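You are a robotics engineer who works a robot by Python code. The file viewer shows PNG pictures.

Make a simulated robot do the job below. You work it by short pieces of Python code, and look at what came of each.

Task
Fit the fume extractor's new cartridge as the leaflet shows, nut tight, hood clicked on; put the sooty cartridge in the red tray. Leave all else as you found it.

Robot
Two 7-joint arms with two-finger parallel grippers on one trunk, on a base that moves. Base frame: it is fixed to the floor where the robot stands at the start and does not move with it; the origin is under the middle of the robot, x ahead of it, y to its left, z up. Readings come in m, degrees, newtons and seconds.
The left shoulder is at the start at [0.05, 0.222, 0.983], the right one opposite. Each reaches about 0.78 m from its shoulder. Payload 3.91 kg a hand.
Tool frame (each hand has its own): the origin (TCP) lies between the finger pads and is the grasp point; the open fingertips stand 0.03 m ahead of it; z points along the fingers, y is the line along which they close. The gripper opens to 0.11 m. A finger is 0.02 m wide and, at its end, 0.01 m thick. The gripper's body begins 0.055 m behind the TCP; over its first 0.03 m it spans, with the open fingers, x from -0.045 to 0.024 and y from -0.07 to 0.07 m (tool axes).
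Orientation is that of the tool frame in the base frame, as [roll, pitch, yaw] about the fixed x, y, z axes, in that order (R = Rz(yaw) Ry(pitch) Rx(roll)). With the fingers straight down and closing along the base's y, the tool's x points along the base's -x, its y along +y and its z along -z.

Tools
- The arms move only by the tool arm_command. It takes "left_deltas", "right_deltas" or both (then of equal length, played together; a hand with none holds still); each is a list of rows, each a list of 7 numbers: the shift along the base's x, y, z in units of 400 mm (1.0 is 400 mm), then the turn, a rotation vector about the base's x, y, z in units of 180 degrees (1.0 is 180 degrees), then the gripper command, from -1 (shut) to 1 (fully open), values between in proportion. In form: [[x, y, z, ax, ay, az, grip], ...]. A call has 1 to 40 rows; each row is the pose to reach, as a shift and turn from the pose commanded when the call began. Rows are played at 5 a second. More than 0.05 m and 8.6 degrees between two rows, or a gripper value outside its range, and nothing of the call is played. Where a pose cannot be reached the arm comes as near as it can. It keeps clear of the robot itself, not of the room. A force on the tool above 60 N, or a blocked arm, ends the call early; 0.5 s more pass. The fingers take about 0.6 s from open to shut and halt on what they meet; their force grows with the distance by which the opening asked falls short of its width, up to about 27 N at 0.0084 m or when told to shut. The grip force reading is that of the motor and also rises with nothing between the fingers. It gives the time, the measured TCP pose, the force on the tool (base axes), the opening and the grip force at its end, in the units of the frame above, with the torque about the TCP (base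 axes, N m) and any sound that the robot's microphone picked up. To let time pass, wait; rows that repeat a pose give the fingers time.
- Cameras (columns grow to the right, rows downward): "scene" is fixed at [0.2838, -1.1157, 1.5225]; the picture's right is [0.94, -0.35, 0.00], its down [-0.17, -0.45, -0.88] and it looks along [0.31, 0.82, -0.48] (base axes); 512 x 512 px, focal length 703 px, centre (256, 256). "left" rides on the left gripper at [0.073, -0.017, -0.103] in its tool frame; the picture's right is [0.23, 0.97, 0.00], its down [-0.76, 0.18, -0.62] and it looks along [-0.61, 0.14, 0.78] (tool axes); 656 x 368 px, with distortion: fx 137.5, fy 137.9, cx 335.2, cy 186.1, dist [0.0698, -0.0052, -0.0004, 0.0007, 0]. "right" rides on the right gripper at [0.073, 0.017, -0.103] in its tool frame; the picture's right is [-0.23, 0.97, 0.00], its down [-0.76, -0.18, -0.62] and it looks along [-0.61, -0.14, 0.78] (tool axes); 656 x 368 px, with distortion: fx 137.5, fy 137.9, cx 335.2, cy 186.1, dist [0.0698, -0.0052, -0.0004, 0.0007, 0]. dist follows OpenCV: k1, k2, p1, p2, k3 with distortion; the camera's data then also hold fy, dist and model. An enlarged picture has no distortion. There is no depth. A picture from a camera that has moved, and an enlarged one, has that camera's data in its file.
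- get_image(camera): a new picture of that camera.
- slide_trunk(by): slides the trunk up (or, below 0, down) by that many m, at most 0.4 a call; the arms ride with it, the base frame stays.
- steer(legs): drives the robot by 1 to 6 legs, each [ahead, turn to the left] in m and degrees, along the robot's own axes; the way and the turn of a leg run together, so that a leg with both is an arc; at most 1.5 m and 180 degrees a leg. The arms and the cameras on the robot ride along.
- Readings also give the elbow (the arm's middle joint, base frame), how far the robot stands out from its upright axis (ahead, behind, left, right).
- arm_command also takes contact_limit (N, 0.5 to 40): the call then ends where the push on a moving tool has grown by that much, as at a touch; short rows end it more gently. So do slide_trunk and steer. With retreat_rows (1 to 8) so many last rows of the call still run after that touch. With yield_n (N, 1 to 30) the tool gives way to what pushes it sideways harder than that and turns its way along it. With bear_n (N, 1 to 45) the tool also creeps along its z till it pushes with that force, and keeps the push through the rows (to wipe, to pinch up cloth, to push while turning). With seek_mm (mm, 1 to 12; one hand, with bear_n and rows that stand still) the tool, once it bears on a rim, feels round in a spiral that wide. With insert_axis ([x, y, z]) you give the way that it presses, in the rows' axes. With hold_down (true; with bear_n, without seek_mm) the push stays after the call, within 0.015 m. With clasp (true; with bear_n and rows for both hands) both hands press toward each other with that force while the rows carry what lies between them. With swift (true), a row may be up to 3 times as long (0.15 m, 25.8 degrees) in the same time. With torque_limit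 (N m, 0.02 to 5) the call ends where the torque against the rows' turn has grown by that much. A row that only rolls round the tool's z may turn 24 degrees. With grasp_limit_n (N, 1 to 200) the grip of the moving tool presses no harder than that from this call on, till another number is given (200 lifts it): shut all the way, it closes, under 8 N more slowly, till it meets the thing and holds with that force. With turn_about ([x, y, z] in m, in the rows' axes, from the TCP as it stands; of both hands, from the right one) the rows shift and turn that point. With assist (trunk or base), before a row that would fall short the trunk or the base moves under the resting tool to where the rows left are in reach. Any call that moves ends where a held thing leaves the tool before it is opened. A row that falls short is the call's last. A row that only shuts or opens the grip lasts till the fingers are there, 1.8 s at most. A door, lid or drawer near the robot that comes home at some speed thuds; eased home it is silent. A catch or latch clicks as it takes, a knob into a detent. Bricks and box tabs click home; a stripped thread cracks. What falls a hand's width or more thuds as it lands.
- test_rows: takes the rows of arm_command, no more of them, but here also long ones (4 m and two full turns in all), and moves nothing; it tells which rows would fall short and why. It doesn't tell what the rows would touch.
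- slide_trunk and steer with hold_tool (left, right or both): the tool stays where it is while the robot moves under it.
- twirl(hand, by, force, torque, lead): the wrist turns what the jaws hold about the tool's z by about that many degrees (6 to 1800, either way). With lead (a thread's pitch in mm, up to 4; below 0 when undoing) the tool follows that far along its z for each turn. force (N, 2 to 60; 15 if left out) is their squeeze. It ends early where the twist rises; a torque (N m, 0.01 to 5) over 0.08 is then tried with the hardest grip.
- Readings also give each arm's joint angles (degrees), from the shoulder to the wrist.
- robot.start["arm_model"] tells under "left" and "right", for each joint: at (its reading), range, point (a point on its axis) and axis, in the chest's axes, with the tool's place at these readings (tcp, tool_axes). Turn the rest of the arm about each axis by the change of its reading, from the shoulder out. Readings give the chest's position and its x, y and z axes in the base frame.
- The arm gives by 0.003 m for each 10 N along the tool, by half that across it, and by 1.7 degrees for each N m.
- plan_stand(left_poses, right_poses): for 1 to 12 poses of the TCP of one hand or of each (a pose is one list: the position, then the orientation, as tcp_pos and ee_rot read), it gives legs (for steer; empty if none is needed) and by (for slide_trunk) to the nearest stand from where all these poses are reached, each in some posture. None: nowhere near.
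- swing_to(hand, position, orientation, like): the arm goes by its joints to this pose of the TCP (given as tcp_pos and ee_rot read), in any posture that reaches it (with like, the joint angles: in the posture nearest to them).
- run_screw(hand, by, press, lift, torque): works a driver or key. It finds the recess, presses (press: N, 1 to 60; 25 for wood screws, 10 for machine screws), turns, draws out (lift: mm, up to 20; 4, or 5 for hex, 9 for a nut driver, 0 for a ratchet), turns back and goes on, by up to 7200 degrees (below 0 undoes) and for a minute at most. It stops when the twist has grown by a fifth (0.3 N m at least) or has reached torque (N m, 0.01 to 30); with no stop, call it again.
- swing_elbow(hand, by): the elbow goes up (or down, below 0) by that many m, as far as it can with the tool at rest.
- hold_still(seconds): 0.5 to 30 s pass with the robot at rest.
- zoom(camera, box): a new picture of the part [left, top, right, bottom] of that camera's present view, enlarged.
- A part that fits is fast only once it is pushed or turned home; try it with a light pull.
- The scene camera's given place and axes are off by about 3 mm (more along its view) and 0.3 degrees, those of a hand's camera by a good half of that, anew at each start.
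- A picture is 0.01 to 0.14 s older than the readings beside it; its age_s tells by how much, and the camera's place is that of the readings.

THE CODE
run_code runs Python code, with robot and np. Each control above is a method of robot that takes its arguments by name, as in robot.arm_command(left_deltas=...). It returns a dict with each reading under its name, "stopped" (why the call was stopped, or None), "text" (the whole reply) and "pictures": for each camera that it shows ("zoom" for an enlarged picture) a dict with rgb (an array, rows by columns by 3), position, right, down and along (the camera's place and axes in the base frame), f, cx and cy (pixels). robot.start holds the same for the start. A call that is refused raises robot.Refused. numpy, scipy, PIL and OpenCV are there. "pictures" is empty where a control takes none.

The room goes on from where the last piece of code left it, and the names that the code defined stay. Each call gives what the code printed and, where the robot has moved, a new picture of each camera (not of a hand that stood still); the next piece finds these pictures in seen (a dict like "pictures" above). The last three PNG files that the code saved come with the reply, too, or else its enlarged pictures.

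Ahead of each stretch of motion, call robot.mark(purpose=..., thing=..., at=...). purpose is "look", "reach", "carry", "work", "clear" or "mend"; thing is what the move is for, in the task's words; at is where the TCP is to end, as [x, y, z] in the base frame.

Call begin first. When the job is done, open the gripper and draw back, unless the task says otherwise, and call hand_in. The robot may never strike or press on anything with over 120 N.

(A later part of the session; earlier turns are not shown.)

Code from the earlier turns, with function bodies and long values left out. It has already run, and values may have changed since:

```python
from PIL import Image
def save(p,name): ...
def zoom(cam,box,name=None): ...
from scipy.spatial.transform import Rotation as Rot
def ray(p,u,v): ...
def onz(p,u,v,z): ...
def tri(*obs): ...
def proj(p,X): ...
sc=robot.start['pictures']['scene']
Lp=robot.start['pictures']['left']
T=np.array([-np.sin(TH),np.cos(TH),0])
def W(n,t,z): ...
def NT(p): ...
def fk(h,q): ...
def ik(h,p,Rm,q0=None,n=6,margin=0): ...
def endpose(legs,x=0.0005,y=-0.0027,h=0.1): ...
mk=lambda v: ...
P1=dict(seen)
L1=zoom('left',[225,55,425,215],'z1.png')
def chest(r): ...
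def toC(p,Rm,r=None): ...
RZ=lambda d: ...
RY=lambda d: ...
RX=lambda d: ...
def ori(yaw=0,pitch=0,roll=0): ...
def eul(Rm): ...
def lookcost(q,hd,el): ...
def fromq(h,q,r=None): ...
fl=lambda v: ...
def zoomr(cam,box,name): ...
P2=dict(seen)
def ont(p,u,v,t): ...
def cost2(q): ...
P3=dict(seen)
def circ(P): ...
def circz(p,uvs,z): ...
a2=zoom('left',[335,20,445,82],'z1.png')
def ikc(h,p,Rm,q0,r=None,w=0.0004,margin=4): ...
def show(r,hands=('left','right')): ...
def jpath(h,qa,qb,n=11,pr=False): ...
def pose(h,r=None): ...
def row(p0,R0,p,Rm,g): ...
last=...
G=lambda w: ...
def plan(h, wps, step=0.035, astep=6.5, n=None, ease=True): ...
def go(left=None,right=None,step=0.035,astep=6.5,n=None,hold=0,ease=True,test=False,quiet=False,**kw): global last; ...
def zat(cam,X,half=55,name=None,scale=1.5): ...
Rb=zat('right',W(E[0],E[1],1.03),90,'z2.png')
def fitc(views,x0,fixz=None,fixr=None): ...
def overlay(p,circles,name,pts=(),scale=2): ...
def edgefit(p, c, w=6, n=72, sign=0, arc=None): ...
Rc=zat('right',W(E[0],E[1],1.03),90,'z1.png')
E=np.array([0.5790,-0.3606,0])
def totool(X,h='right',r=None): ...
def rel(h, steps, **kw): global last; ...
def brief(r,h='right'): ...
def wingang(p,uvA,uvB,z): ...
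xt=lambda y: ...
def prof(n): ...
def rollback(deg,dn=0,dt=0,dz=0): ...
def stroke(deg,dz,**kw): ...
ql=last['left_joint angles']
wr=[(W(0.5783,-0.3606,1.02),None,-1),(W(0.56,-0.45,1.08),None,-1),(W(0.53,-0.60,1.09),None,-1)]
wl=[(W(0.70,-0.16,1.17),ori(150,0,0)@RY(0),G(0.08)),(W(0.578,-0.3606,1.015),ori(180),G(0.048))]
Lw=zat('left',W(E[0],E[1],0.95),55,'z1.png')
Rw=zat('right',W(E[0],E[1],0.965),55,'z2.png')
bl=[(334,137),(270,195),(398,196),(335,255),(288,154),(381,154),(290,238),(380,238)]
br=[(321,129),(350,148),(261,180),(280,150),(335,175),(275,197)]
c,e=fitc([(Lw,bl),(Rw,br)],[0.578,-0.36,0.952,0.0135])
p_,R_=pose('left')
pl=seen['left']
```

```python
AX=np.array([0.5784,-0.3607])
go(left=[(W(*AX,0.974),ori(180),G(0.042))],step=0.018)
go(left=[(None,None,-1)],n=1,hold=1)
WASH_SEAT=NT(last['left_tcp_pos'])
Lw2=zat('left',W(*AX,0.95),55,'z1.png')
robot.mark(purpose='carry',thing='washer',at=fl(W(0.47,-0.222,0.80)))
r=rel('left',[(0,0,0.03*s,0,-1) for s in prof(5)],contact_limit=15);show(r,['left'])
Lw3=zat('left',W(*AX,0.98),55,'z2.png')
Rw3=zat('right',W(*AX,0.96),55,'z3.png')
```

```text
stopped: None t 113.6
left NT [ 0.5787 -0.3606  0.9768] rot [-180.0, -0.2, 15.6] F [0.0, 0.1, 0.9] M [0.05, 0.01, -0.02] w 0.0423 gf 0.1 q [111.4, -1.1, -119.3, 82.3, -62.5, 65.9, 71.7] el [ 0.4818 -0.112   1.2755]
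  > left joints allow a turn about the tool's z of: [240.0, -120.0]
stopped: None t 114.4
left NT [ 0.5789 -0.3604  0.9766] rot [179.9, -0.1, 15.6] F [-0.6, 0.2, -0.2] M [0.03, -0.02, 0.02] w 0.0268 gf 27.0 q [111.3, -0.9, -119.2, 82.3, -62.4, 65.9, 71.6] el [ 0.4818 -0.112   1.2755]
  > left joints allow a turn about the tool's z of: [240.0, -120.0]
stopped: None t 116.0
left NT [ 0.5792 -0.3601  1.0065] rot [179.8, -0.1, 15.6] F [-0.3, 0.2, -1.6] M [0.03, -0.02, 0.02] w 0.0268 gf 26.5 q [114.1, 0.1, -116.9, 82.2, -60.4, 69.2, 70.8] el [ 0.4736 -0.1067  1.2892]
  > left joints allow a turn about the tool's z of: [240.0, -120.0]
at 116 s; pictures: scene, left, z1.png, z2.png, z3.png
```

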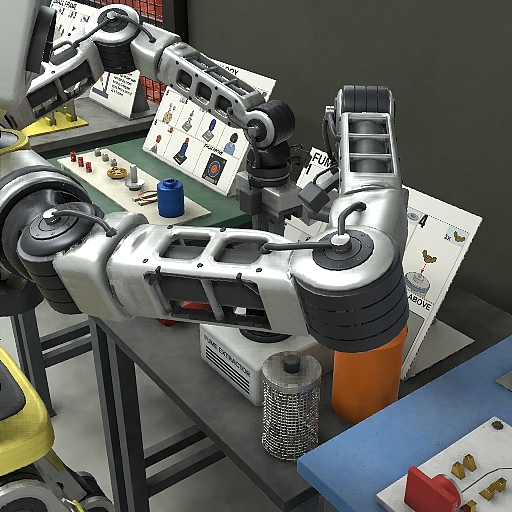

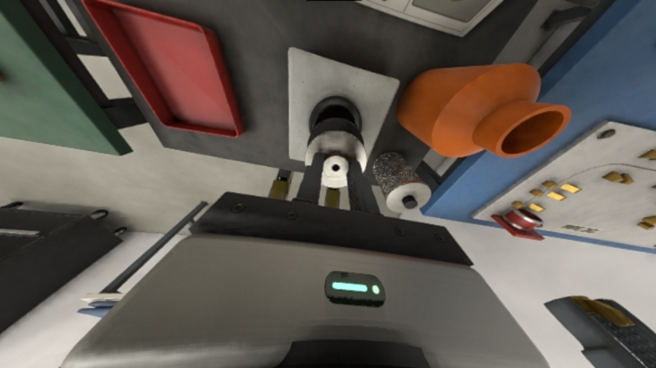

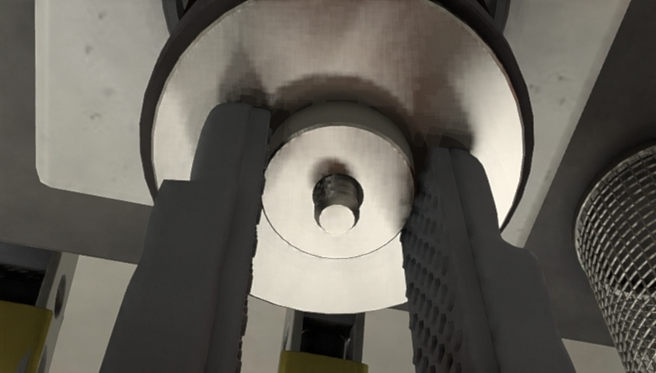

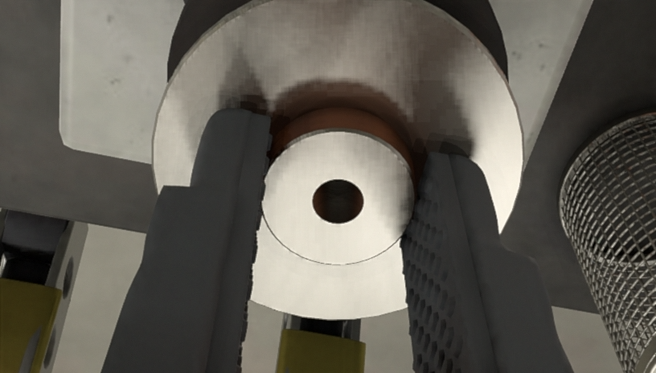

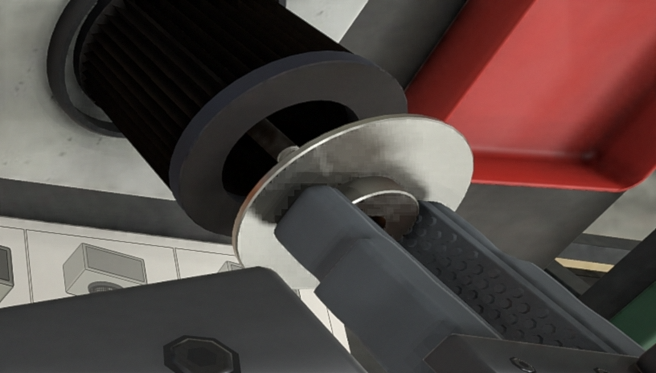

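```python
WP=np.array([0.462,-0.220])
wl=[(W(0.52,-0.27,1.0),None,-1),(W(0.467,-0.223,0.92),None,-1),(W(*WP,0.813),ori(180),-1)]
go(left=wl,step=0.03,test=True)
go(left=wl,step=0.03)
go(left=[(W(*WP,0.790),ori(180),-1)],n=8,ease=False,contact_limit=3)
Lw4=zat('left',W(*WP,0.775),55,'z1.png')
Rc0=zat('right',W(*AX,0.92),55,'z2.png')
```

```text
15 rows: every row is in reach
stopped: None t 119.5
left NT [ 0.4613 -0.2209  0.813 ] rot [180.0, 0.3, 15.6] F [-0.5, -0.1, -1.1] M [0.01, -0.02, -0.02] w 0.0268 gf 27.0 q [90.8, 23.9, -128.0, 116.4, -108.0, 56.4, 97.6] el [0.4779 0.0172 1.1705]
  > left joints allow a turn about the tool's z of: [270.0, -80.0]
stopped: stopped in row 6 (left hand): the force on the tool changed by as much as was asked; the commanded pose now lies on the row's line, as far along as the tool got t 121.2
left NT [ 0.4622 -0.2205  0.8003] rot [180.0, 0.2, 15.6] F [0.1, -0.2, 1.4] M [0.0, -0.01, 0.02] w 0.0268 gf 26.7 q [88.8, 23.5, -128.6, 114.7, -109.6, 55.6, 97.6] el [0.4779 0.0159 1.1587]
  > left joints allow a turn about the tool's z of: [280.0, -80.0]
  > stopped in row 6 (left hand): the force on the tool changed by as much as was asked; the commanded pose now lies on the row's line, as far along as the tool got
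at 121 s; pictures: scene, left, z1.png, z2.png
```

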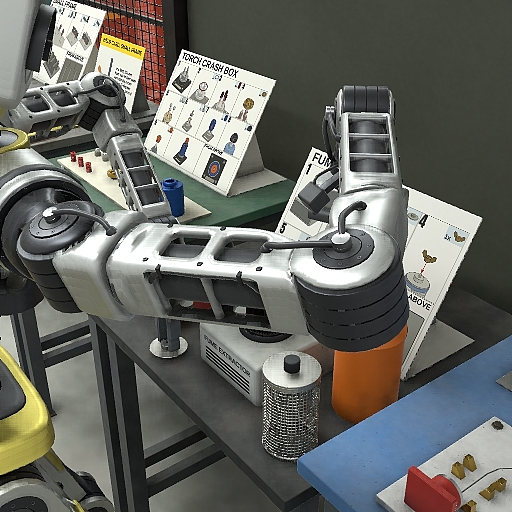

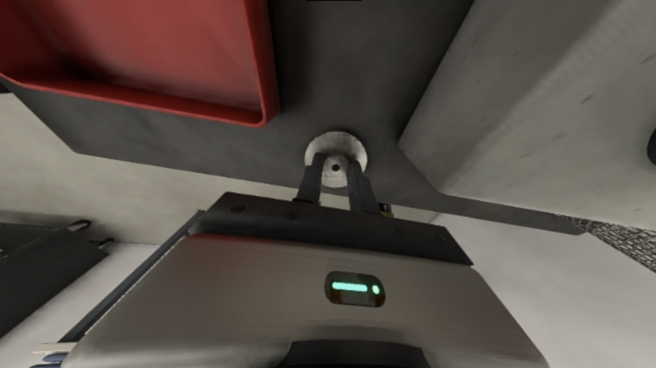

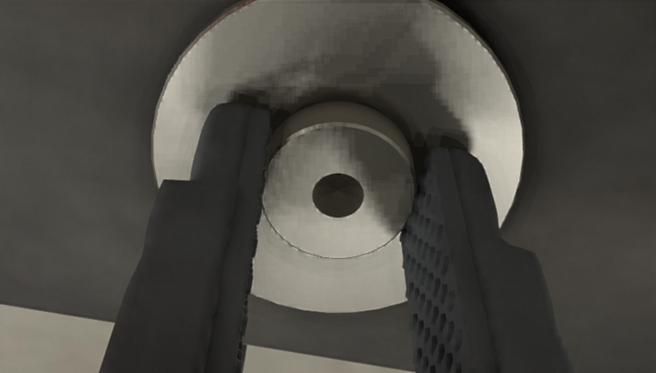

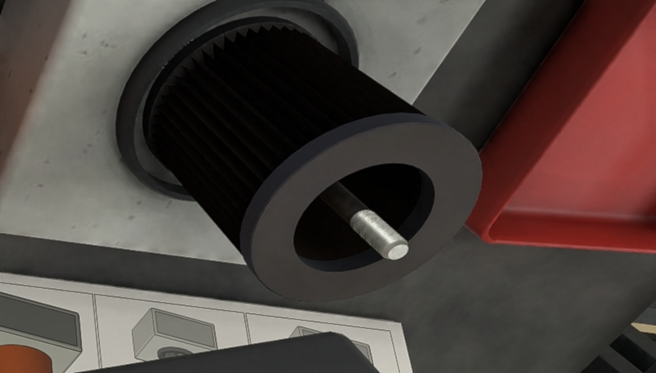

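```python
WASH_PARK=NT(last['left_tcp_pos'])
oc=[(400,114),(481,165),(241,240),(320,302),(300,152),(440,250)]
print(fitc([(Rc0,[(410,121),(481,168),(250,250),(320,302),(305,160),(440,248)])],[0.578,-0.36,0.94,0.036],fixr=0.036))
robot.mark(purpose='clear',thing='washer',at=fl(W(*WP,0.87)))
rel('left',[(0,0,0,0,G(0.046))])
robot.mark(purpose='reach',thing='sooty cartridge',at=fl(W(*AX,0.937)))
wl=[(W(0.463,-0.221,0.87),None,G(0.05)),(W(0.49,-0.25,0.98),None,G(0.08)),(W(0.555,-0.335,1.012),None,G(0.098)),(W(*AX,0.995),ori(180),G(0.098))]
go(left=wl,step=0.032)
Lc1=zat('left',W(*AX,0.94),70,'z1.png')
```

```text
(array([ 0.5784, -0.3674,  0.9417,  0.036 ]), 0.00034)
stopped: None t 125.3
left NT [ 0.5788 -0.36    0.9944] rot [-180.0, -0.3, 15.8] F [0.5, -0.5, 0.1] M [-0.02, 0.0, 0.03] w 0.0977 gf 0.0 q [104.6, 3.1, -107.1, 82.7, -73.2, 76.2, 75.6] el [ 0.4898 -0.0906  1.2456]
  > left joints allow a turn about the tool's z of: [250.0, -100.0]
at 125 s; pictures: scene, left, z1.png
```

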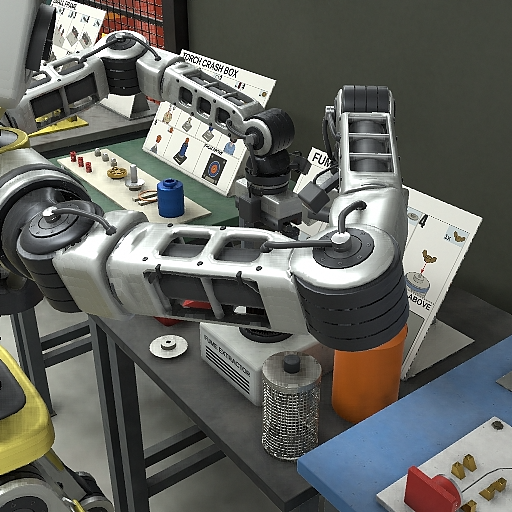

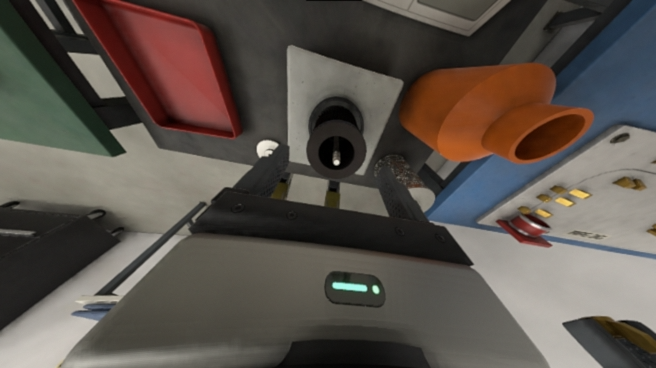

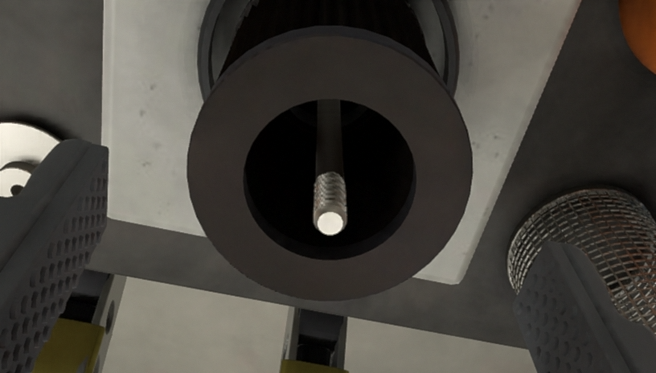

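```python
go(left=[(W(*AX,0.942),ori(180),G(0.092))],step=0.022)
go(left=[(None,None,-1)],n=1,hold=1)
OLD_SEAT=NT(last['left_tcp_pos'])
Lc2=zat('left',W(*AX,0.94),70,'z1.png')
robot.mark(purpose='carry',thing='sooty cartridge',at=fl(W(0.567,-0.088,0.868)))
r=rel('left',[(0,0,0.025*s,0,-1) for s in prof(5)],contact_limit=20);show(r,['left'])
Lc3=zat('left',W(*AX,0.965),70,'z2.png')
Rc1=zat('right',W(*AX,0.90),55,'z3.png')
```

```text
stopped: None t 126.5
left NT [ 0.5782 -0.3605  0.9426] rot [-179.7, 0.1, 15.9] F [-0.8, -0.4, 0.7] M [0.04, -0.01, -0.01] w 0.0915 gf 0.0 q [99.3, 1.7, -110.7, 81.4, -76.9, 71.9, 76.2] el [ 0.4924 -0.1005  1.2223]
  > left joints allow a turn about the tool's z of: [250.0, -100.0]
stopped: None t 127.5
left NT [ 0.578  -0.3605  0.9429] rot [-179.7, 0.1, 15.9] F [-0.5, -0.1, -0.5] M [-0.02, 0.01, 0.04] w 0.0736 gf 26.6 q [99.4, 1.7, -110.7, 81.4, -76.9, 71.9, 76.2] el [ 0.4924 -0.1005  1.2223]
  > left joints allow a turn about the tool's z of: [250.0, -100.0]
stopped: None t 128.9
left NT [ 0.5779 -0.3606  0.968 ] rot [-179.7, 0.1, 15.9] F [-0.1, -1.0, -1.0] M [0.01, -0.01, -0.02] w 0.0736 gf 27.5 q [101.8, 2.3, -108.8, 82.0, -75.1, 74.3, 76.0] el [ 0.4901 -0.0982  1.2308]
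  > left joints allow a turn about the tool's z of: [250.0, -100.0]
at 129 s; pictures: scene, left, z1.png, z2.png, z3.png
```

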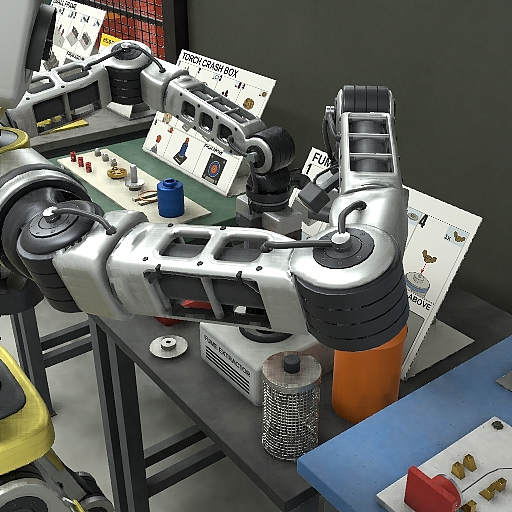

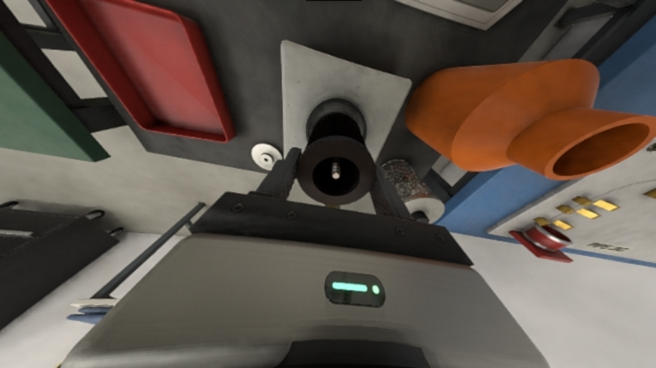

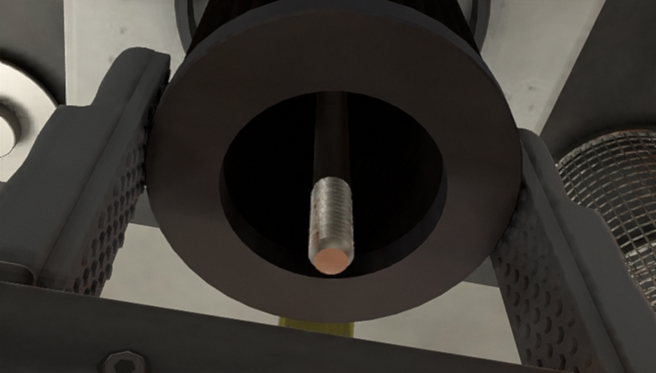

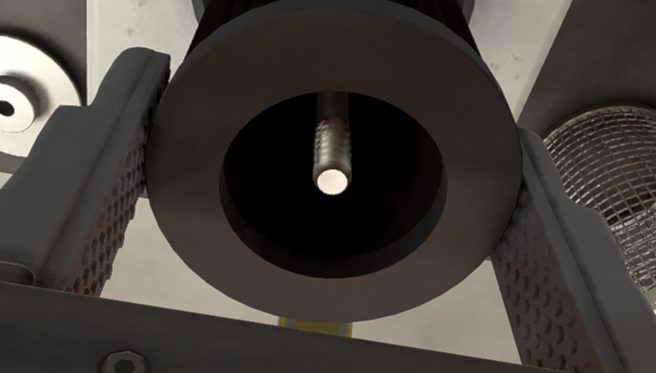

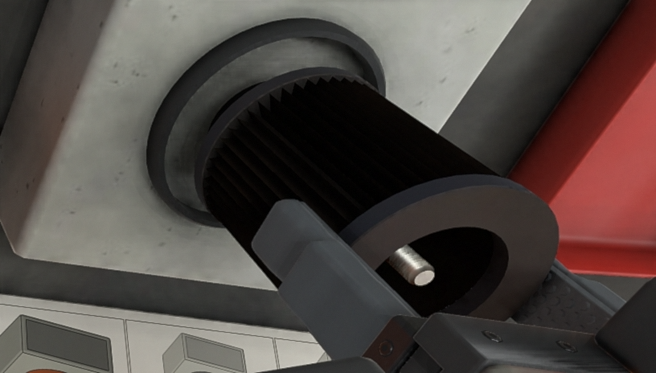

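```python
TP=np.array([0.567,-0.090])
wl=[(W(*AX,1.04),None,-1),(W(*AX,1.08),None,-1),(W(0.576,-0.31,1.098),None,-1),(W(0.569,-0.14,1.02),None,-1),(W(*TP,0.94),None,-1),(W(*TP,0.885),ori(180),-1)]
go(left=wl,step=0.032,test=True)
go(left=wl,step=0.032)
go(left=[(W(*TP,0.855),ori(180),-1)],n=8,ease=False,contact_limit=3.5)
Rb1=zat('right',W(*AX,0.88),55,'z1.png')
Lt=zat('left',W(*TP,0.8),130,'z2.png')
```

```text
21 rows: every row is in reach
stopped: None t 133.5
left NT [ 0.567  -0.0906  0.8853] rot [-180.0, -0.3, 16.0] F [0.0, 0.0, -2.1] M [0.03, 0.02, 0.04] w 0.0736 gf 26.6 q [96.1, 48.6, -117.8, 106.6, -93.0, 66.5, 57.9] el [0.4079 0.1241 1.1906]
  > left joints allow a turn about the tool's z of: [230.0, -110.0]
stopped: stopped in row 7 (left hand): the force on the tool changed by as much as was asked; the commanded pose now lies on the row's line, as far along as the tool got t 135.3
left NT [ 0.566  -0.0894  0.8676] rot [179.8, 0.0, 15.6] F [0.0, 0.4, -1.5] M [0.02, -0.02, 0.0] w 0.0736 gf 27.1 q [93.7, 48.1, -118.2, 105.2, -94.4, 64.6, 57.4] el [0.4099 0.1182 1.1789]
  > left joints allow a turn about the tool's z of: [230.0, -110.0]
  > stopped in row 7 (left hand): the force on the tool changed by as much as was asked; the commanded pose now lies on the row's line, as far along as the tool got
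at 135 s; pictures: scene, left, z1.png, z2.png
```

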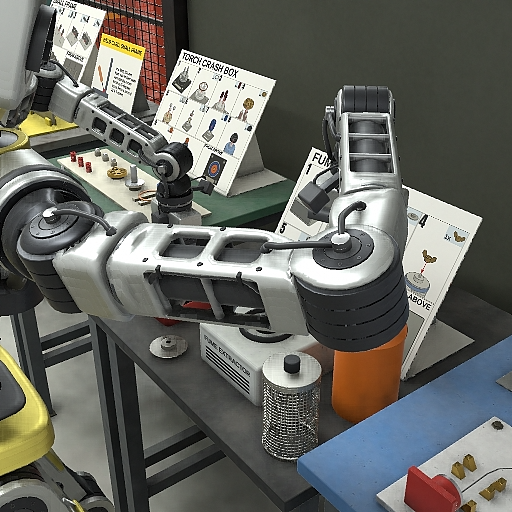

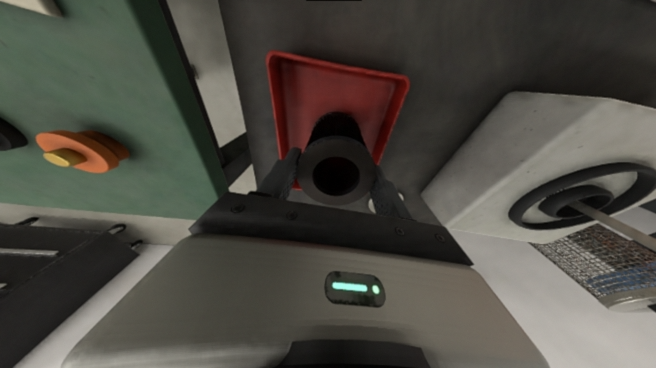

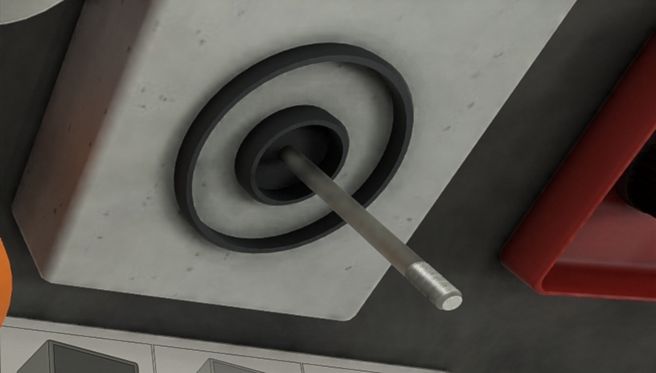

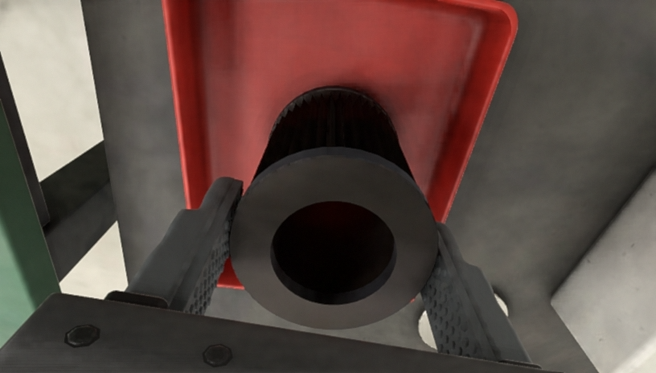

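```python
robot.mark(purpose='clear',thing='sooty cartridge',at=fl(W(*TP,0.95)))
rel('left',[(0,0,-0.0007,0,G(0.098))])
robot.mark(purpose='reach',thing='new cartridge',at=fl(W(0.983,-0.302,0.875)))
wl=[(W(*TP,0.94),None,G(0.098)),(W(0.58,-0.11,1.06),None,None),(W(0.62,-0.15,1.16),ori(180),G(0.10))]
go(left=wl,step=0.038)
PL=robot.get_image(camera='left')['pictures']['left']
Lk=zoom('left',[270,140,430,230],'z1.png')
Rk=zoom('right',[330,0,530,112],'z2.png')
Sk=zoom('scene',[0,330,182,512],'z3.png')
```

```text
stopped: None t 139.3
left NT [ 0.6203 -0.1505  1.1615] rot [-180.0, 0.4, 15.5] F [-0.2, -0.2, 0.6] M [-0.03, -0.01, -0.02] w 0.0999 gf 0.0 q [119.5, 33.4, -100.7, 84.1, -65.8, 98.6, 50.2] el [0.4233 0.0565 1.3026]
  > left joints allow a turn about the tool's z of: [220.0, -140.0]
at 139 s; pictures: scene, left, z1.png, z2.png, z3.png
```

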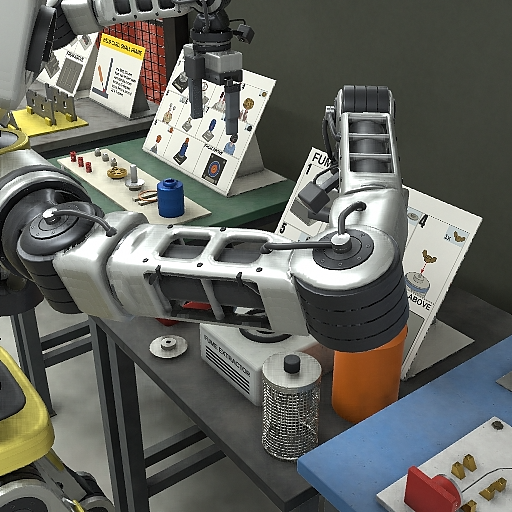

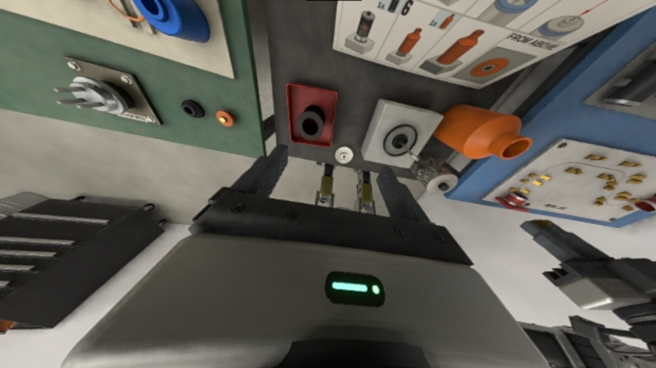

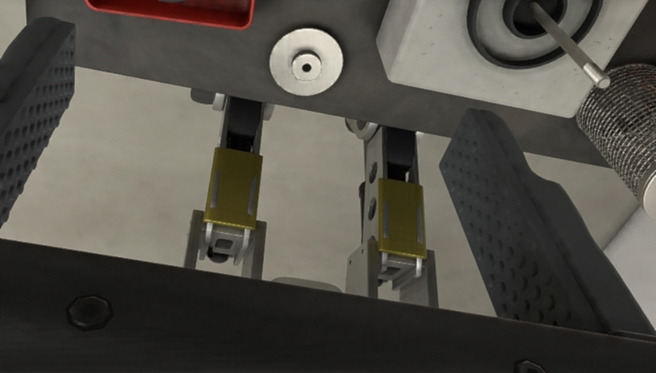

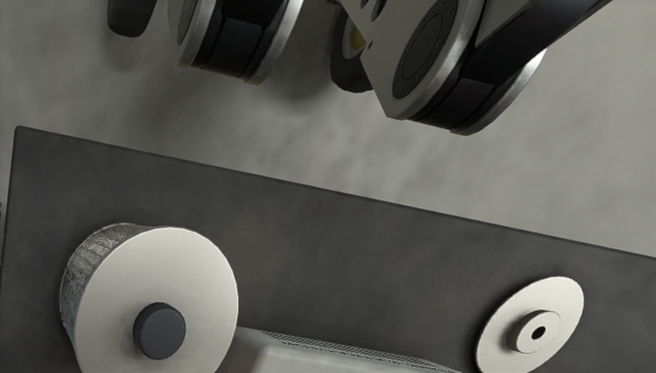

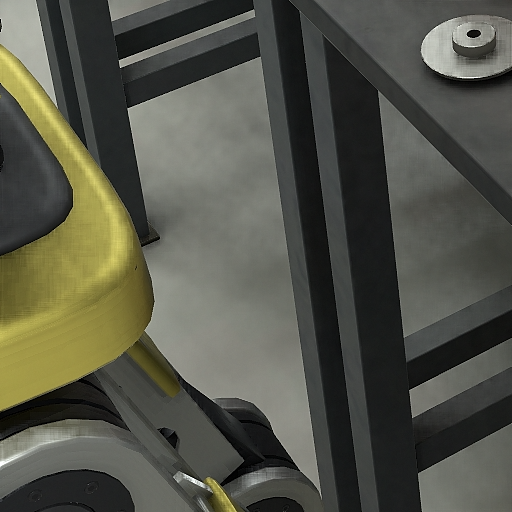

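```python
RC=NT([0.2275,-0.2584,0]);print(RC)
print('knee R',NT(tri((Rk,222,60),(P1['left'],307,42))[0])-RC,'knee L',NT(tri((Rk,460,112),(P1['left'],357,60))[0])-RC)
for nm,uv in dict(ylow=(400,182),yup=(402,254),thighR=(436,260),thighR2=(438,308)).items():
    print(nm,[NT(ont(Lk,*uv,RC[1]-y))-RC for y in (0.12,0.128,0.14,0.17)])
print('left leg yellow lower-centre',[NT(onz(Lk,238,152,z))-RC for z in (0.45,0.5,0.55,0.6)])
print('right leg yellow lower-centre',[NT(onz(Lk,400,182,z))-RC for z in (0.45,0.5,0.55,0.6)])
for z in (0.62,0.66,0.7,0.74):
    print(z,'thigh outer L',NT(onz(Lk,185,266,z))-RC,'R',NT(onz(Lk,438,308,z))-RC, 'inner',NT(onz(Lk,262,277,z))-RC)
print('edge',[NT(onz(Rk,*uv,0.763)) for uv in [(17,126),(650,256)]],[NT(onz(Lk,*uv,0.763)) for uv in [(80,67),(440,134)]])
print('hip disc',[NT(ont(Sk,*uv,RC[1]-0.19))-RC for uv in [(65,435),(185,505),(60,515)]])
print('table leg', [NT(onz(Sk,150,240,0))], [NT(onz(Lp,*uv,0)) for uv in [(340,114),(265,119)]])
```

```text
[ 0.1491 -0.3103  0.    ]
knee R [ 0.1453 -0.1211  0.447 ] knee L [0.1476 0.1315 0.4681]
ylow [array([ 0.0886, -0.12  ,  0.6146]), array([ 0.0763, -0.128 ,  0.5971]), array([ 0.0579, -0.14  ,  0.5708]), array([ 0.012 , -0.17  ,  0.5052])]
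yup [array([ 0.046 , -0.12  ,  0.7177]), array([ 0.0326, -0.128 ,  0.703 ]), array([ 0.0125, -0.14  ,  0.681 ]), array([-0.0378, -0.17  ,  0.6258])]
thighR [array([ 0.116 , -0.12  ,  0.7951]), array([ 0.1044, -0.128 ,  0.7824]), array([ 0.0872, -0.14  ,  0.7635]), array([ 0.044 , -0.17  ,  0.7161])]
thighR2 [array([ 0.0925, -0.12  ,  0.8469]), array([ 0.0804, -0.128 ,  0.8357]), array([ 0.0621, -0.14  ,  0.8189]), array([ 0.0166, -0.17  ,  0.7767])]
left leg yellow lower-centre [array([-0.0275,  0.1007,  0.45  ]), array([0.0076, 0.1054, 0.5   ]), array([0.0426, 0.1101, 0.55  ]), array([0.0777, 0.1148, 0.6   ])]
right leg yellow lower-centre [array([-0.0266, -0.1952,  0.45  ]), array([ 0.0084, -0.1724,  0.5   ]), array([ 0.0434, -0.1495,  0.55  ]), array([ 0.0784, -0.1267,  0.6   ])]
0.62 thigh outer L [-0.147   0.1568  0.62  ] R [-0.1528 -0.2816  0.62  ] inner [-0.1445  0.0306  0.62  ]
0.66 thigh outer L [-0.1041  0.1581  0.66  ] R [-0.1096 -0.2531  0.66  ] inner [-0.1018  0.0397  0.66  ]
0.7 thigh outer L [-0.0613  0.1593  0.7   ] R [-0.0663 -0.2246  0.7   ] inner [-0.0591  0.0488  0.7   ]
0.74 thigh outer L [-0.0184  0.1606  0.74  ] R [-0.0231 -0.1961  0.74  ] inner [-0.0163  0.0579  0.74  ]
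edge [array([ 0.4156, -0.6198,  0.763 ]), array([ 0.4127, -0.1714,  0.763 ])] [array([ 0.4042, -0.0149,  0.763 ]), array([ 0.4104, -0.3799,  0.763 ])]
hip disc [array([-0.0435, -0.19  ,  0.8854]), array([ 0.0003, -0.19  ,  0.8145]), array([-0.0525, -0.19  ,  0.8435])]
table leg [array([0.4738, 0.6309, 0.    ])] [array([0.4545, 0.004 , 0.    ]), array([ 0.4716, -0.6037,  0.    ])]
at 139 s; pictures: none, as the robot has not moved
```

```python
print('green back',NT(onz(sc,294,183,0.824)),'blue back',NT(onz(a2,232,58,0.846)))
fake={'chest position':fl(W(0.214,-0.403,1.238)),'chest axes':RZ(15.7-55).T.tolist()}
def clear(h,q,r):
    c,A=chest(r);p,Rm,pts=fk(h,q);el,wr,tc=[NT(c+A@x) for x in (pts[3],pts[5],p)]
    def d(a,b):
        s=np.linspace(0,1,40)[:,None];P=a+(b-a)*s
        return np.min(np.hypot(P[:,0]-0.881,P[:,2]-1.034))
    return round(d(el,wr),3),round(d(wr,tc),3)
def oriT(tilt,yaw=180): return Rot.from_rotvec(-T*np.radians(tilt)).as_matrix()@ori(yaw)
print(NT(oriT(7)[:,2]))
q=last['left_joint angles']
for pos,tl,yw in [((0.75,-0.5,1.19),3,150),((0.9,-0.36,1.15),7,170),((0.98,-0.302,1.10),7,180),((0.98,-0.302,0.98),7,180),((0.98,-0.302,0.872),7,180),((0.98,-0.302,1.17),7,180)]:
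    q,e,el=ikc('left',W(*pos),oriT(tl,yw),q,fake);print(pos,q,e,el,clear('left',q,fake))
```

```text
green back [1.0426 0.1447 0.824 ] blue back [ 1.0655 -0.6543  0.846 ]
[ 0.1219 -0.     -0.9925]
(0.75, -0.5, 1.19) [ 124.4   73.6 -103.3  104.2  -78.8  106.5   55.6] 0.0 [ 0.7041 -0.2273  1.2921] (np.float64(0.313), np.float64(0.204))
(0.9, -0.36, 1.15) [ 123.4   88.6 -104.9   82.9  -97.   103.7   37.5] 0.0 [ 0.6824 -0.1667  1.2483] (np.float64(0.278), np.float64(0.118))
(0.98, -0.302, 1.1) [ 115.8   83.6 -109.3   56.5  -94.4   90.6   27.1] 0.0 [ 0.6936 -0.1886  1.2545] (np.float64(0.243), np.float64(0.119))
(0.98, -0.302, 0.98) [  98.6   82.4 -117.2   55.5  -81.5   69.1   27.3] 0.0 [ 0.6974 -0.1958  1.2374] (np.float64(0.15), np.float64(0.092))
(0.98, -0.302, 0.872) [  73.3   71.9 -115.7   41.9  -62.5   52.8   19.3] 0.0 [ 0.7105 -0.2412  1.1982] (np.float64(0.06), np.float64(0.079))
(0.98, -0.302, 1.17) [ 119.8   79.4 -100.2   50.9 -101.1  101.8   24. ] 0.0 [ 0.6992 -0.205   1.2717] (np.float64(0.283), np.float64(0.168))
at 139 s; pictures: none, as the robot has not moved
```

```python
def vline(obs):
    A=[];b=[]
    for p,u,v in obs:
        o,d=ray(p,u,v);o=NT(o)[:2];d=NT(d)[:2];d/=np.linalg.norm(d);n_=np.array([-d[1],d[0]]);A.append(n_);b.append(n_@o)
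    return np.linalg.lstsq(np.array(A),np.array(b),rcond=None)[0]
print(vline([(sc,163,5),(sc,166,70),(P2['left'],80,60),(P2['left'],55,230)]))
for nm,p_,uvs in [('scene',sc,[(163,5),(176,5),(187,5)]),('P2',P2['left'],[(80,60),(55,230),(30,60),(10,200)]),('P1',P1['left'],[(475,228),(520,300),(460,240)])]:
    for uv in uvs:
        o,d=ray(p_,*uv);print(nm,uv,NT(o),NT(d))
im=Image.fromarray(P2['left']['rgb']).crop((0,0,260,368)).point(lambda v:min(255,int(255*(v/255)**0.55))).resize((780,1104),Image.LANCZOS).rotate(180);im.save('z1.png')
im=Image.fromarray(P3['left']['rgb']).crop((0,0,460,260)).point(lambda v:min(255,int(255*(v/255)**0.5))).resize((1380,780),Image.LANCZOS);im.save('z2.png')
im=Image.fromarray(a2['rgb']).point(lambda v:min(255,int(255*(v/255)**0.5))).resize((1312,746),Image.LANCZOS);im.save('z3.png')
```

```text
[1.1774 1.021 ]
scene (163, 5) [-0.0287 -1.1509  1.5225] [ 0.4802  0.8637 -0.1533]
scene (176, 5) [-0.0287 -1.1509  1.5225] [ 0.4951  0.8552 -0.1536]
scene (187, 5) [-0.0287 -1.1509  1.5225] [ 0.5076  0.8477 -0.1538]
P2 (80, 60) [0.6978 0.1063 1.2522] [ 0.4596  0.87   -0.1783]
P2 (55, 230) [0.6978 0.1063 1.2522] [0.434  0.8324 0.3447]
P2 (30, 60) [0.6978 0.1063 1.2522] [ 0.5144  0.8482 -0.1265]
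P2 (10, 200) [0.6978 0.1063 1.2522] [0.4997 0.8272 0.2569]
P1 (475, 228) [ 0.3497 -0.2772  1.4332] [ 0.4315  0.7936 -0.429 ]
P1 (520, 300) [ 0.3497 -0.2772  1.4332] [ 0.5197  0.8336 -0.1871]
P1 (460, 240) [ 0.3497 -0.2772  1.4332] [ 0.5078  0.7609 -0.4039]
at 139 s; pictures: z1.png, z2.png, z3.png
```

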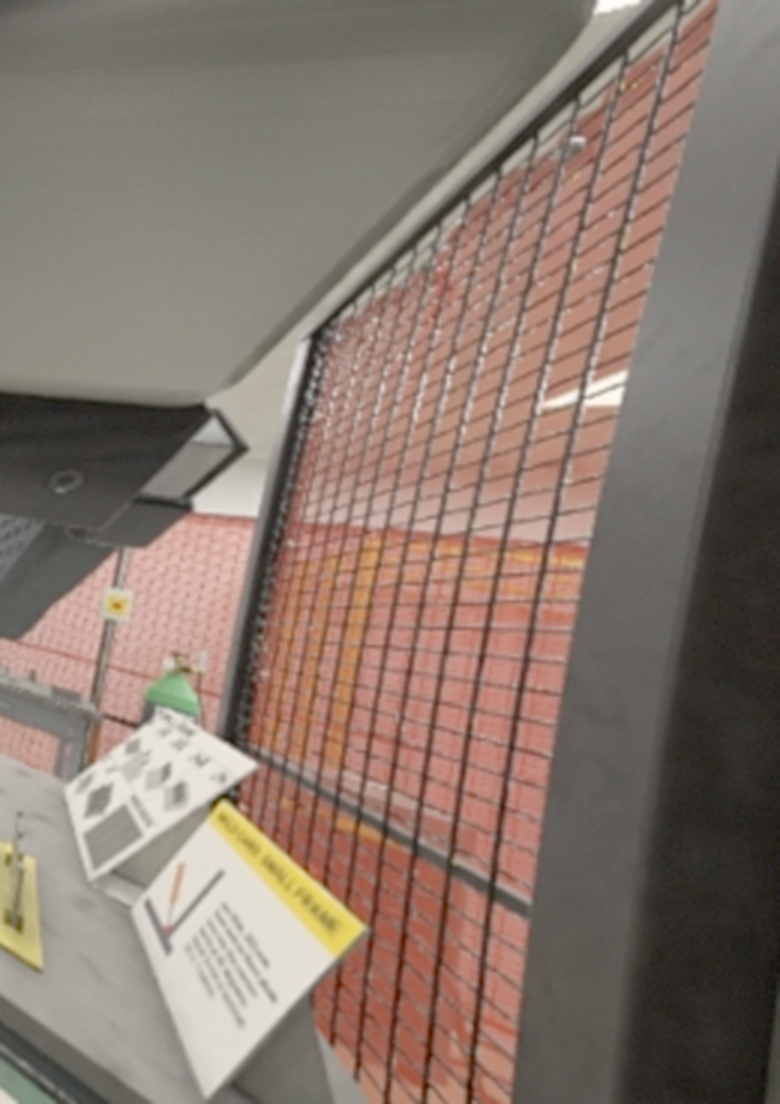

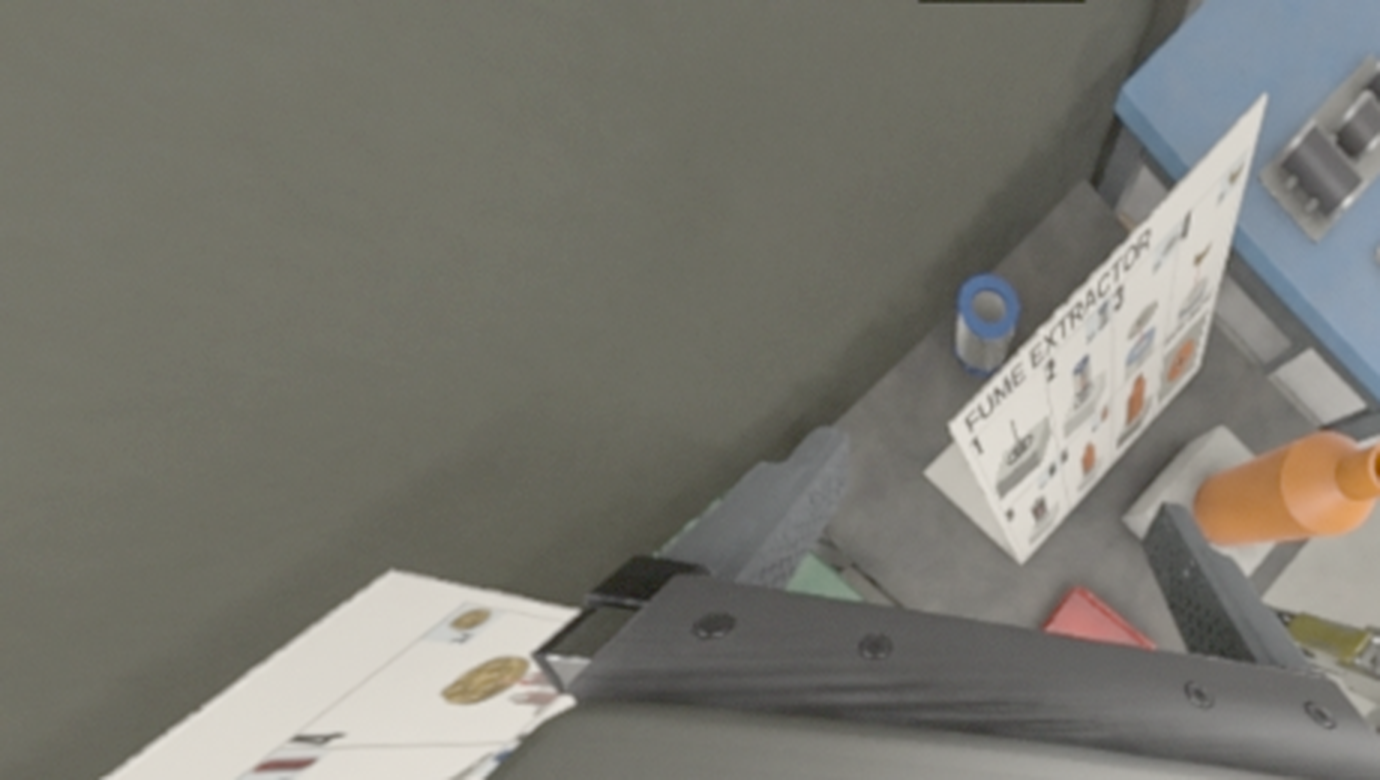

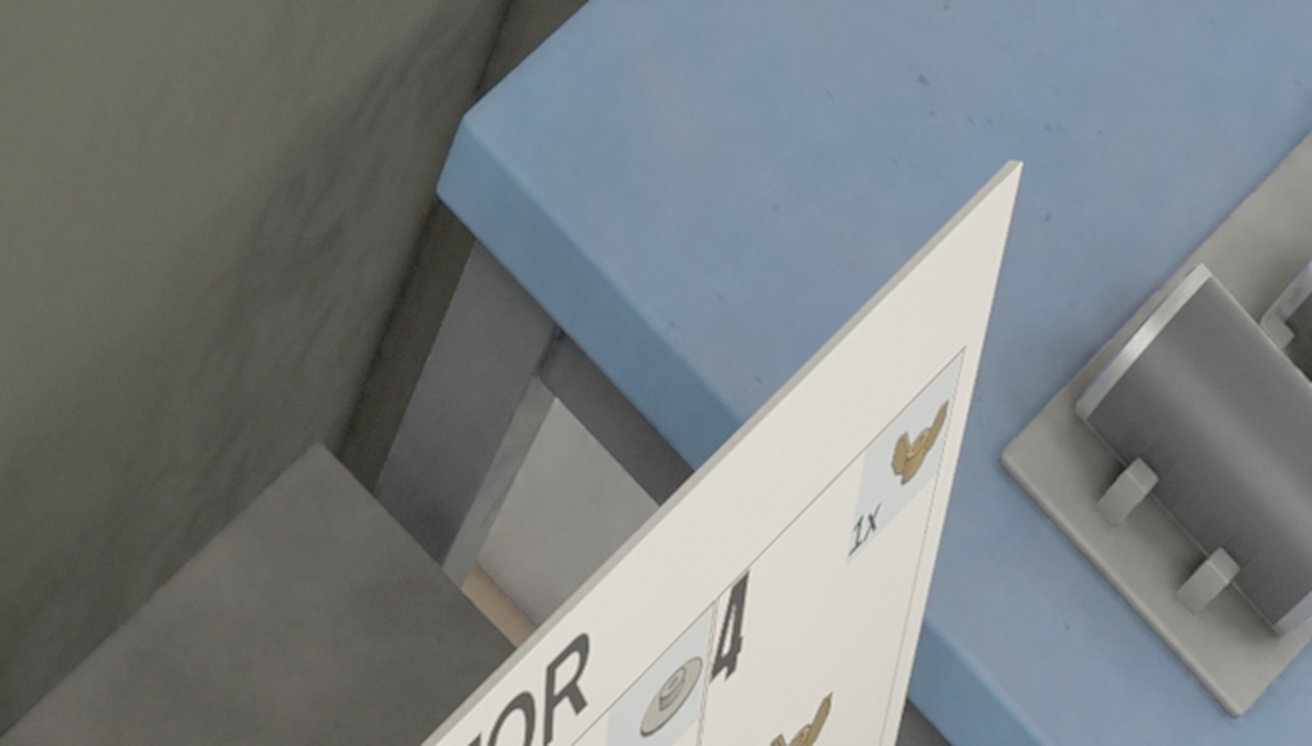

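```python
def bright(p,name,g=0.55,s=2):
    im=Image.fromarray(p['rgb']).point(lambda v:min(255,int(255*(v/255)**g)));im.resize((im.width*s,im.height*s),Image.LANCZOS).save(name)
g1=zoom('right',[270,120,380,182]);bright(g1,'z1.png')
g2=zoom('left',[470,0,656,105]);bright(g2,'z2.png')
g3=zoom('left',[200,0,340,80]);bright(g3,'z3.png')
print('brown in P3',[NT(onz(a2,*uv,0)) for uv in [(238,285),(265,308),(232,295)]])
print('brown in Rb',[NT(onz(Rb,*uv,0)) for uv in [(65,292),(130,280),(60,280),(120,265),(95,340)]])
print('brown in Rc',[NT(onz(Rc,*uv,0)) for uv in [(20,240),(100,225),(15,228),(90,212),(70,345)]])
```

```text
brown in P3 [array([ 1.2172, -1.3916,  0.    ]), array([ 1.1576, -1.3995,  0.    ]), array([ 1.212 , -1.3696,  0.    ])]
brown in Rb [array([ 1.1586, -1.28  ,  0.    ]), array([ 1.162 , -1.0789,  0.    ]), array([ 1.1183, -1.2716,  0.    ]), array([ 1.1104, -1.083 ,  0.    ]), array([ 1.342 , -1.2865,  0.    ])]
brown in Rc [array([ 1.1677, -1.3823,  0.    ]), array([ 1.1718, -1.1402,  0.    ]), array([ 1.1277, -1.3711,  0.    ]), array([ 1.1266, -1.1449,  0.    ]), array([ 1.5962, -1.4809,  0.    ])]
at 139 s; pictures: z1.png, z2.png, z3.png
```

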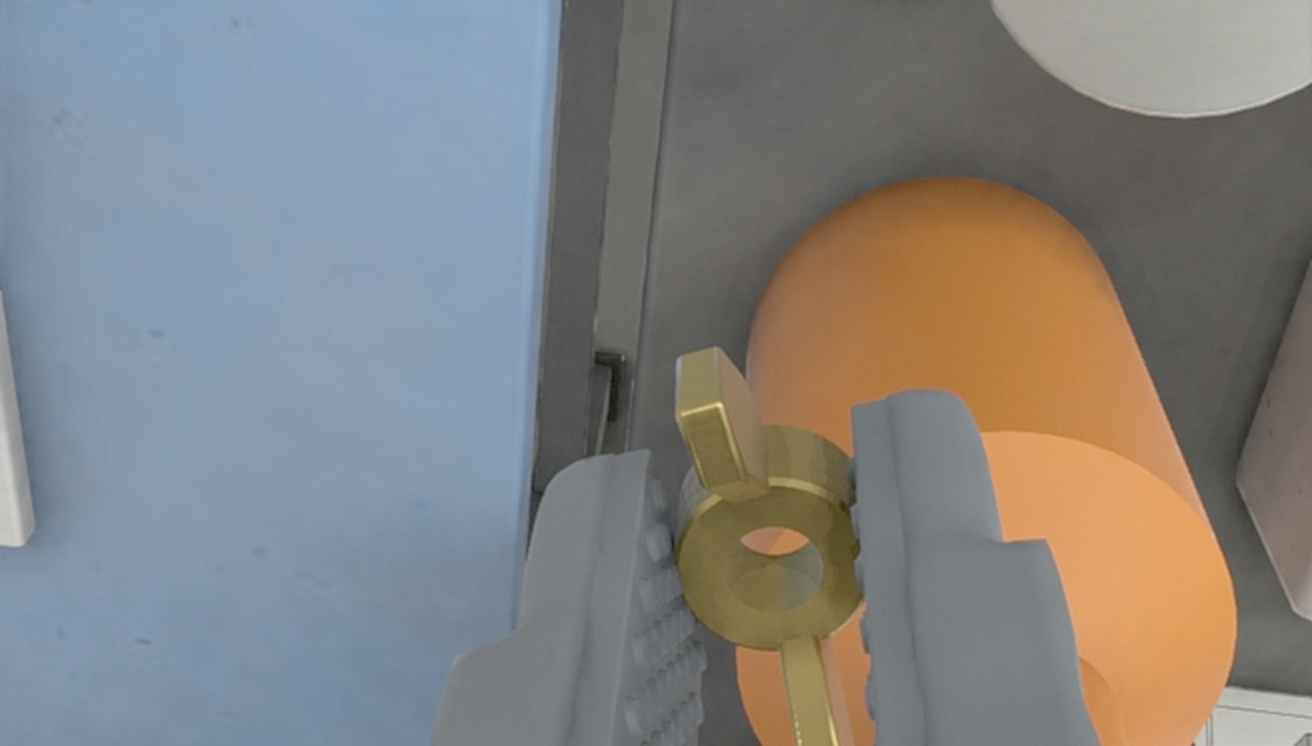

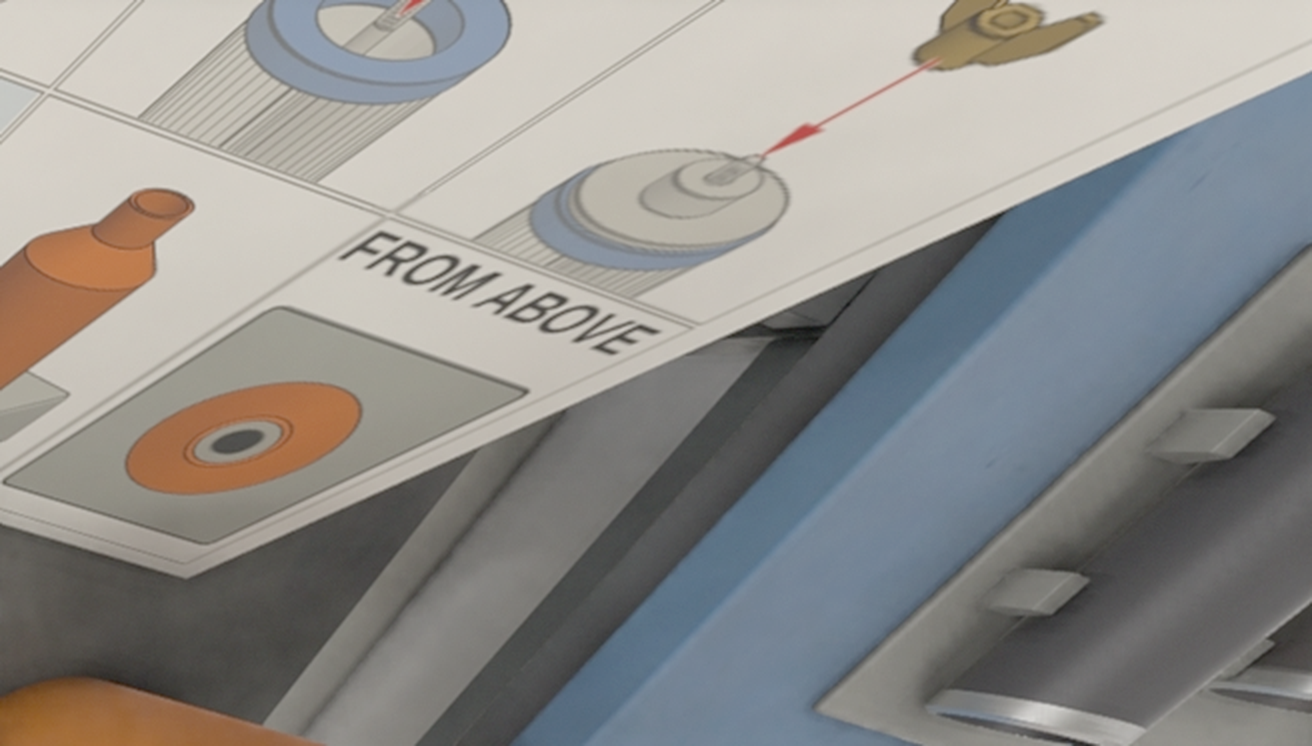

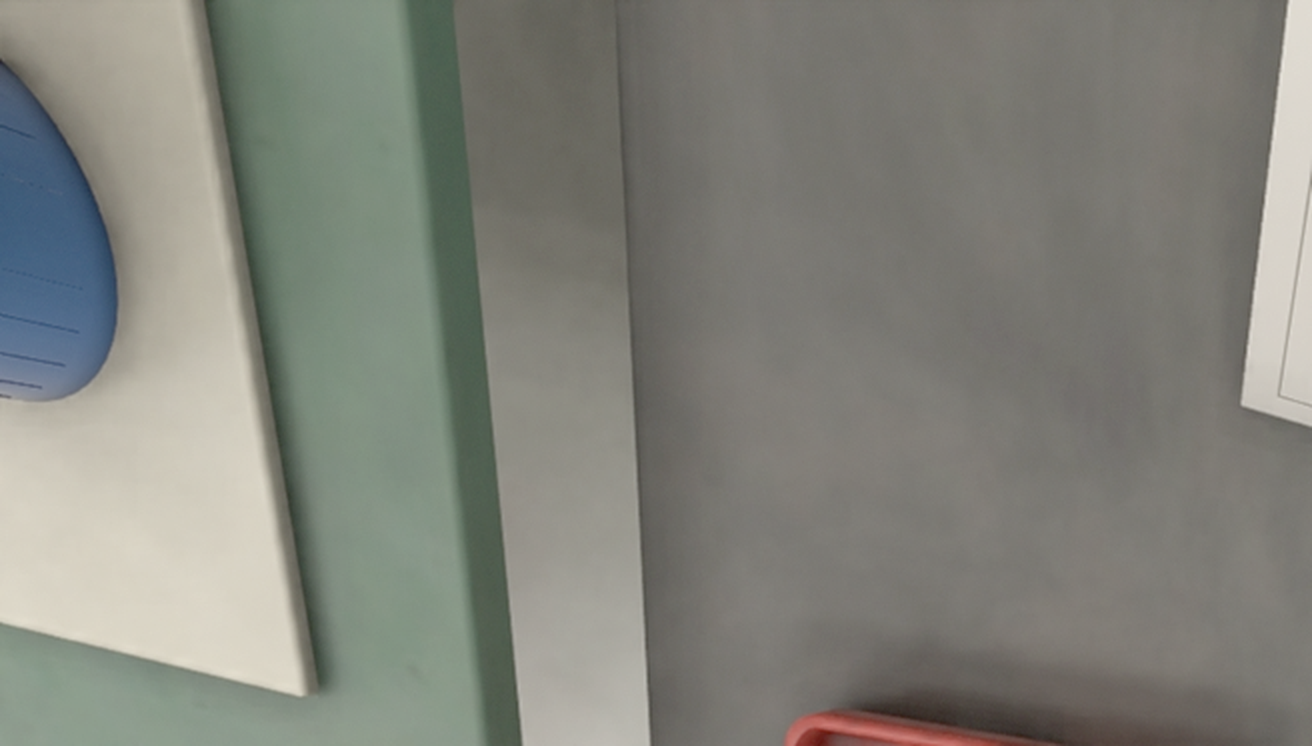

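```python
robot.mark(purpose='reach',thing='new cartridge',at=fl(W(0.983,-0.302,0.875)))
last=robot.slide_trunk(by=0.055);print(last['stopped'],last['chest position'])
last=robot.steer(legs=[[0.0,-55.0],[0.113,0.0]]);show(last)
print(last['robot x, y, heading'],NT(last['chest position']),last['stands out'])
```

```text
None [0.2265, -0.2597, 1.2325]
stopped: stopped in leg 2: the robot was blocked (the scanner: something stands in the base's way); the commanded pose is now the measured one t 145.7
left NT [ 0.5703 -0.6241  1.2153] rot [179.9, 0.4, -38.8] F [0.9, 0.2, -1.0] M [0.04, 0.03, 0.01] w 0.0999 gf 0.1 q [119.8, 33.3, -101.3, 84.2, -65.6, 98.2, 50.1] el [ 0.6245 -0.3439  1.3587]
right NT [ 0.1532 -0.8122  1.144 ] rot [-180.0, 0.2, 163.3] F [-0.2, 0.5, -0.5] M [0.0, -0.01, 0.01] w 0.017 gf 26.7 q [108.7, 65.9, -91.7, 113.5, -76.9, 100.9, -153.4] el [-0.1253 -0.7633  1.2768]
  > stops so far: 1
  > stopped in leg 2: the robot was blocked (the scanner: something stands in the base's way); the commanded pose is now the measured one
[0.2442, -0.2774, -38.9] [ 0.1633 -0.3333  1.2318] [0.573, 0.293, 0.437, 0.549]
at 146 s; pictures: scene, right, left
```

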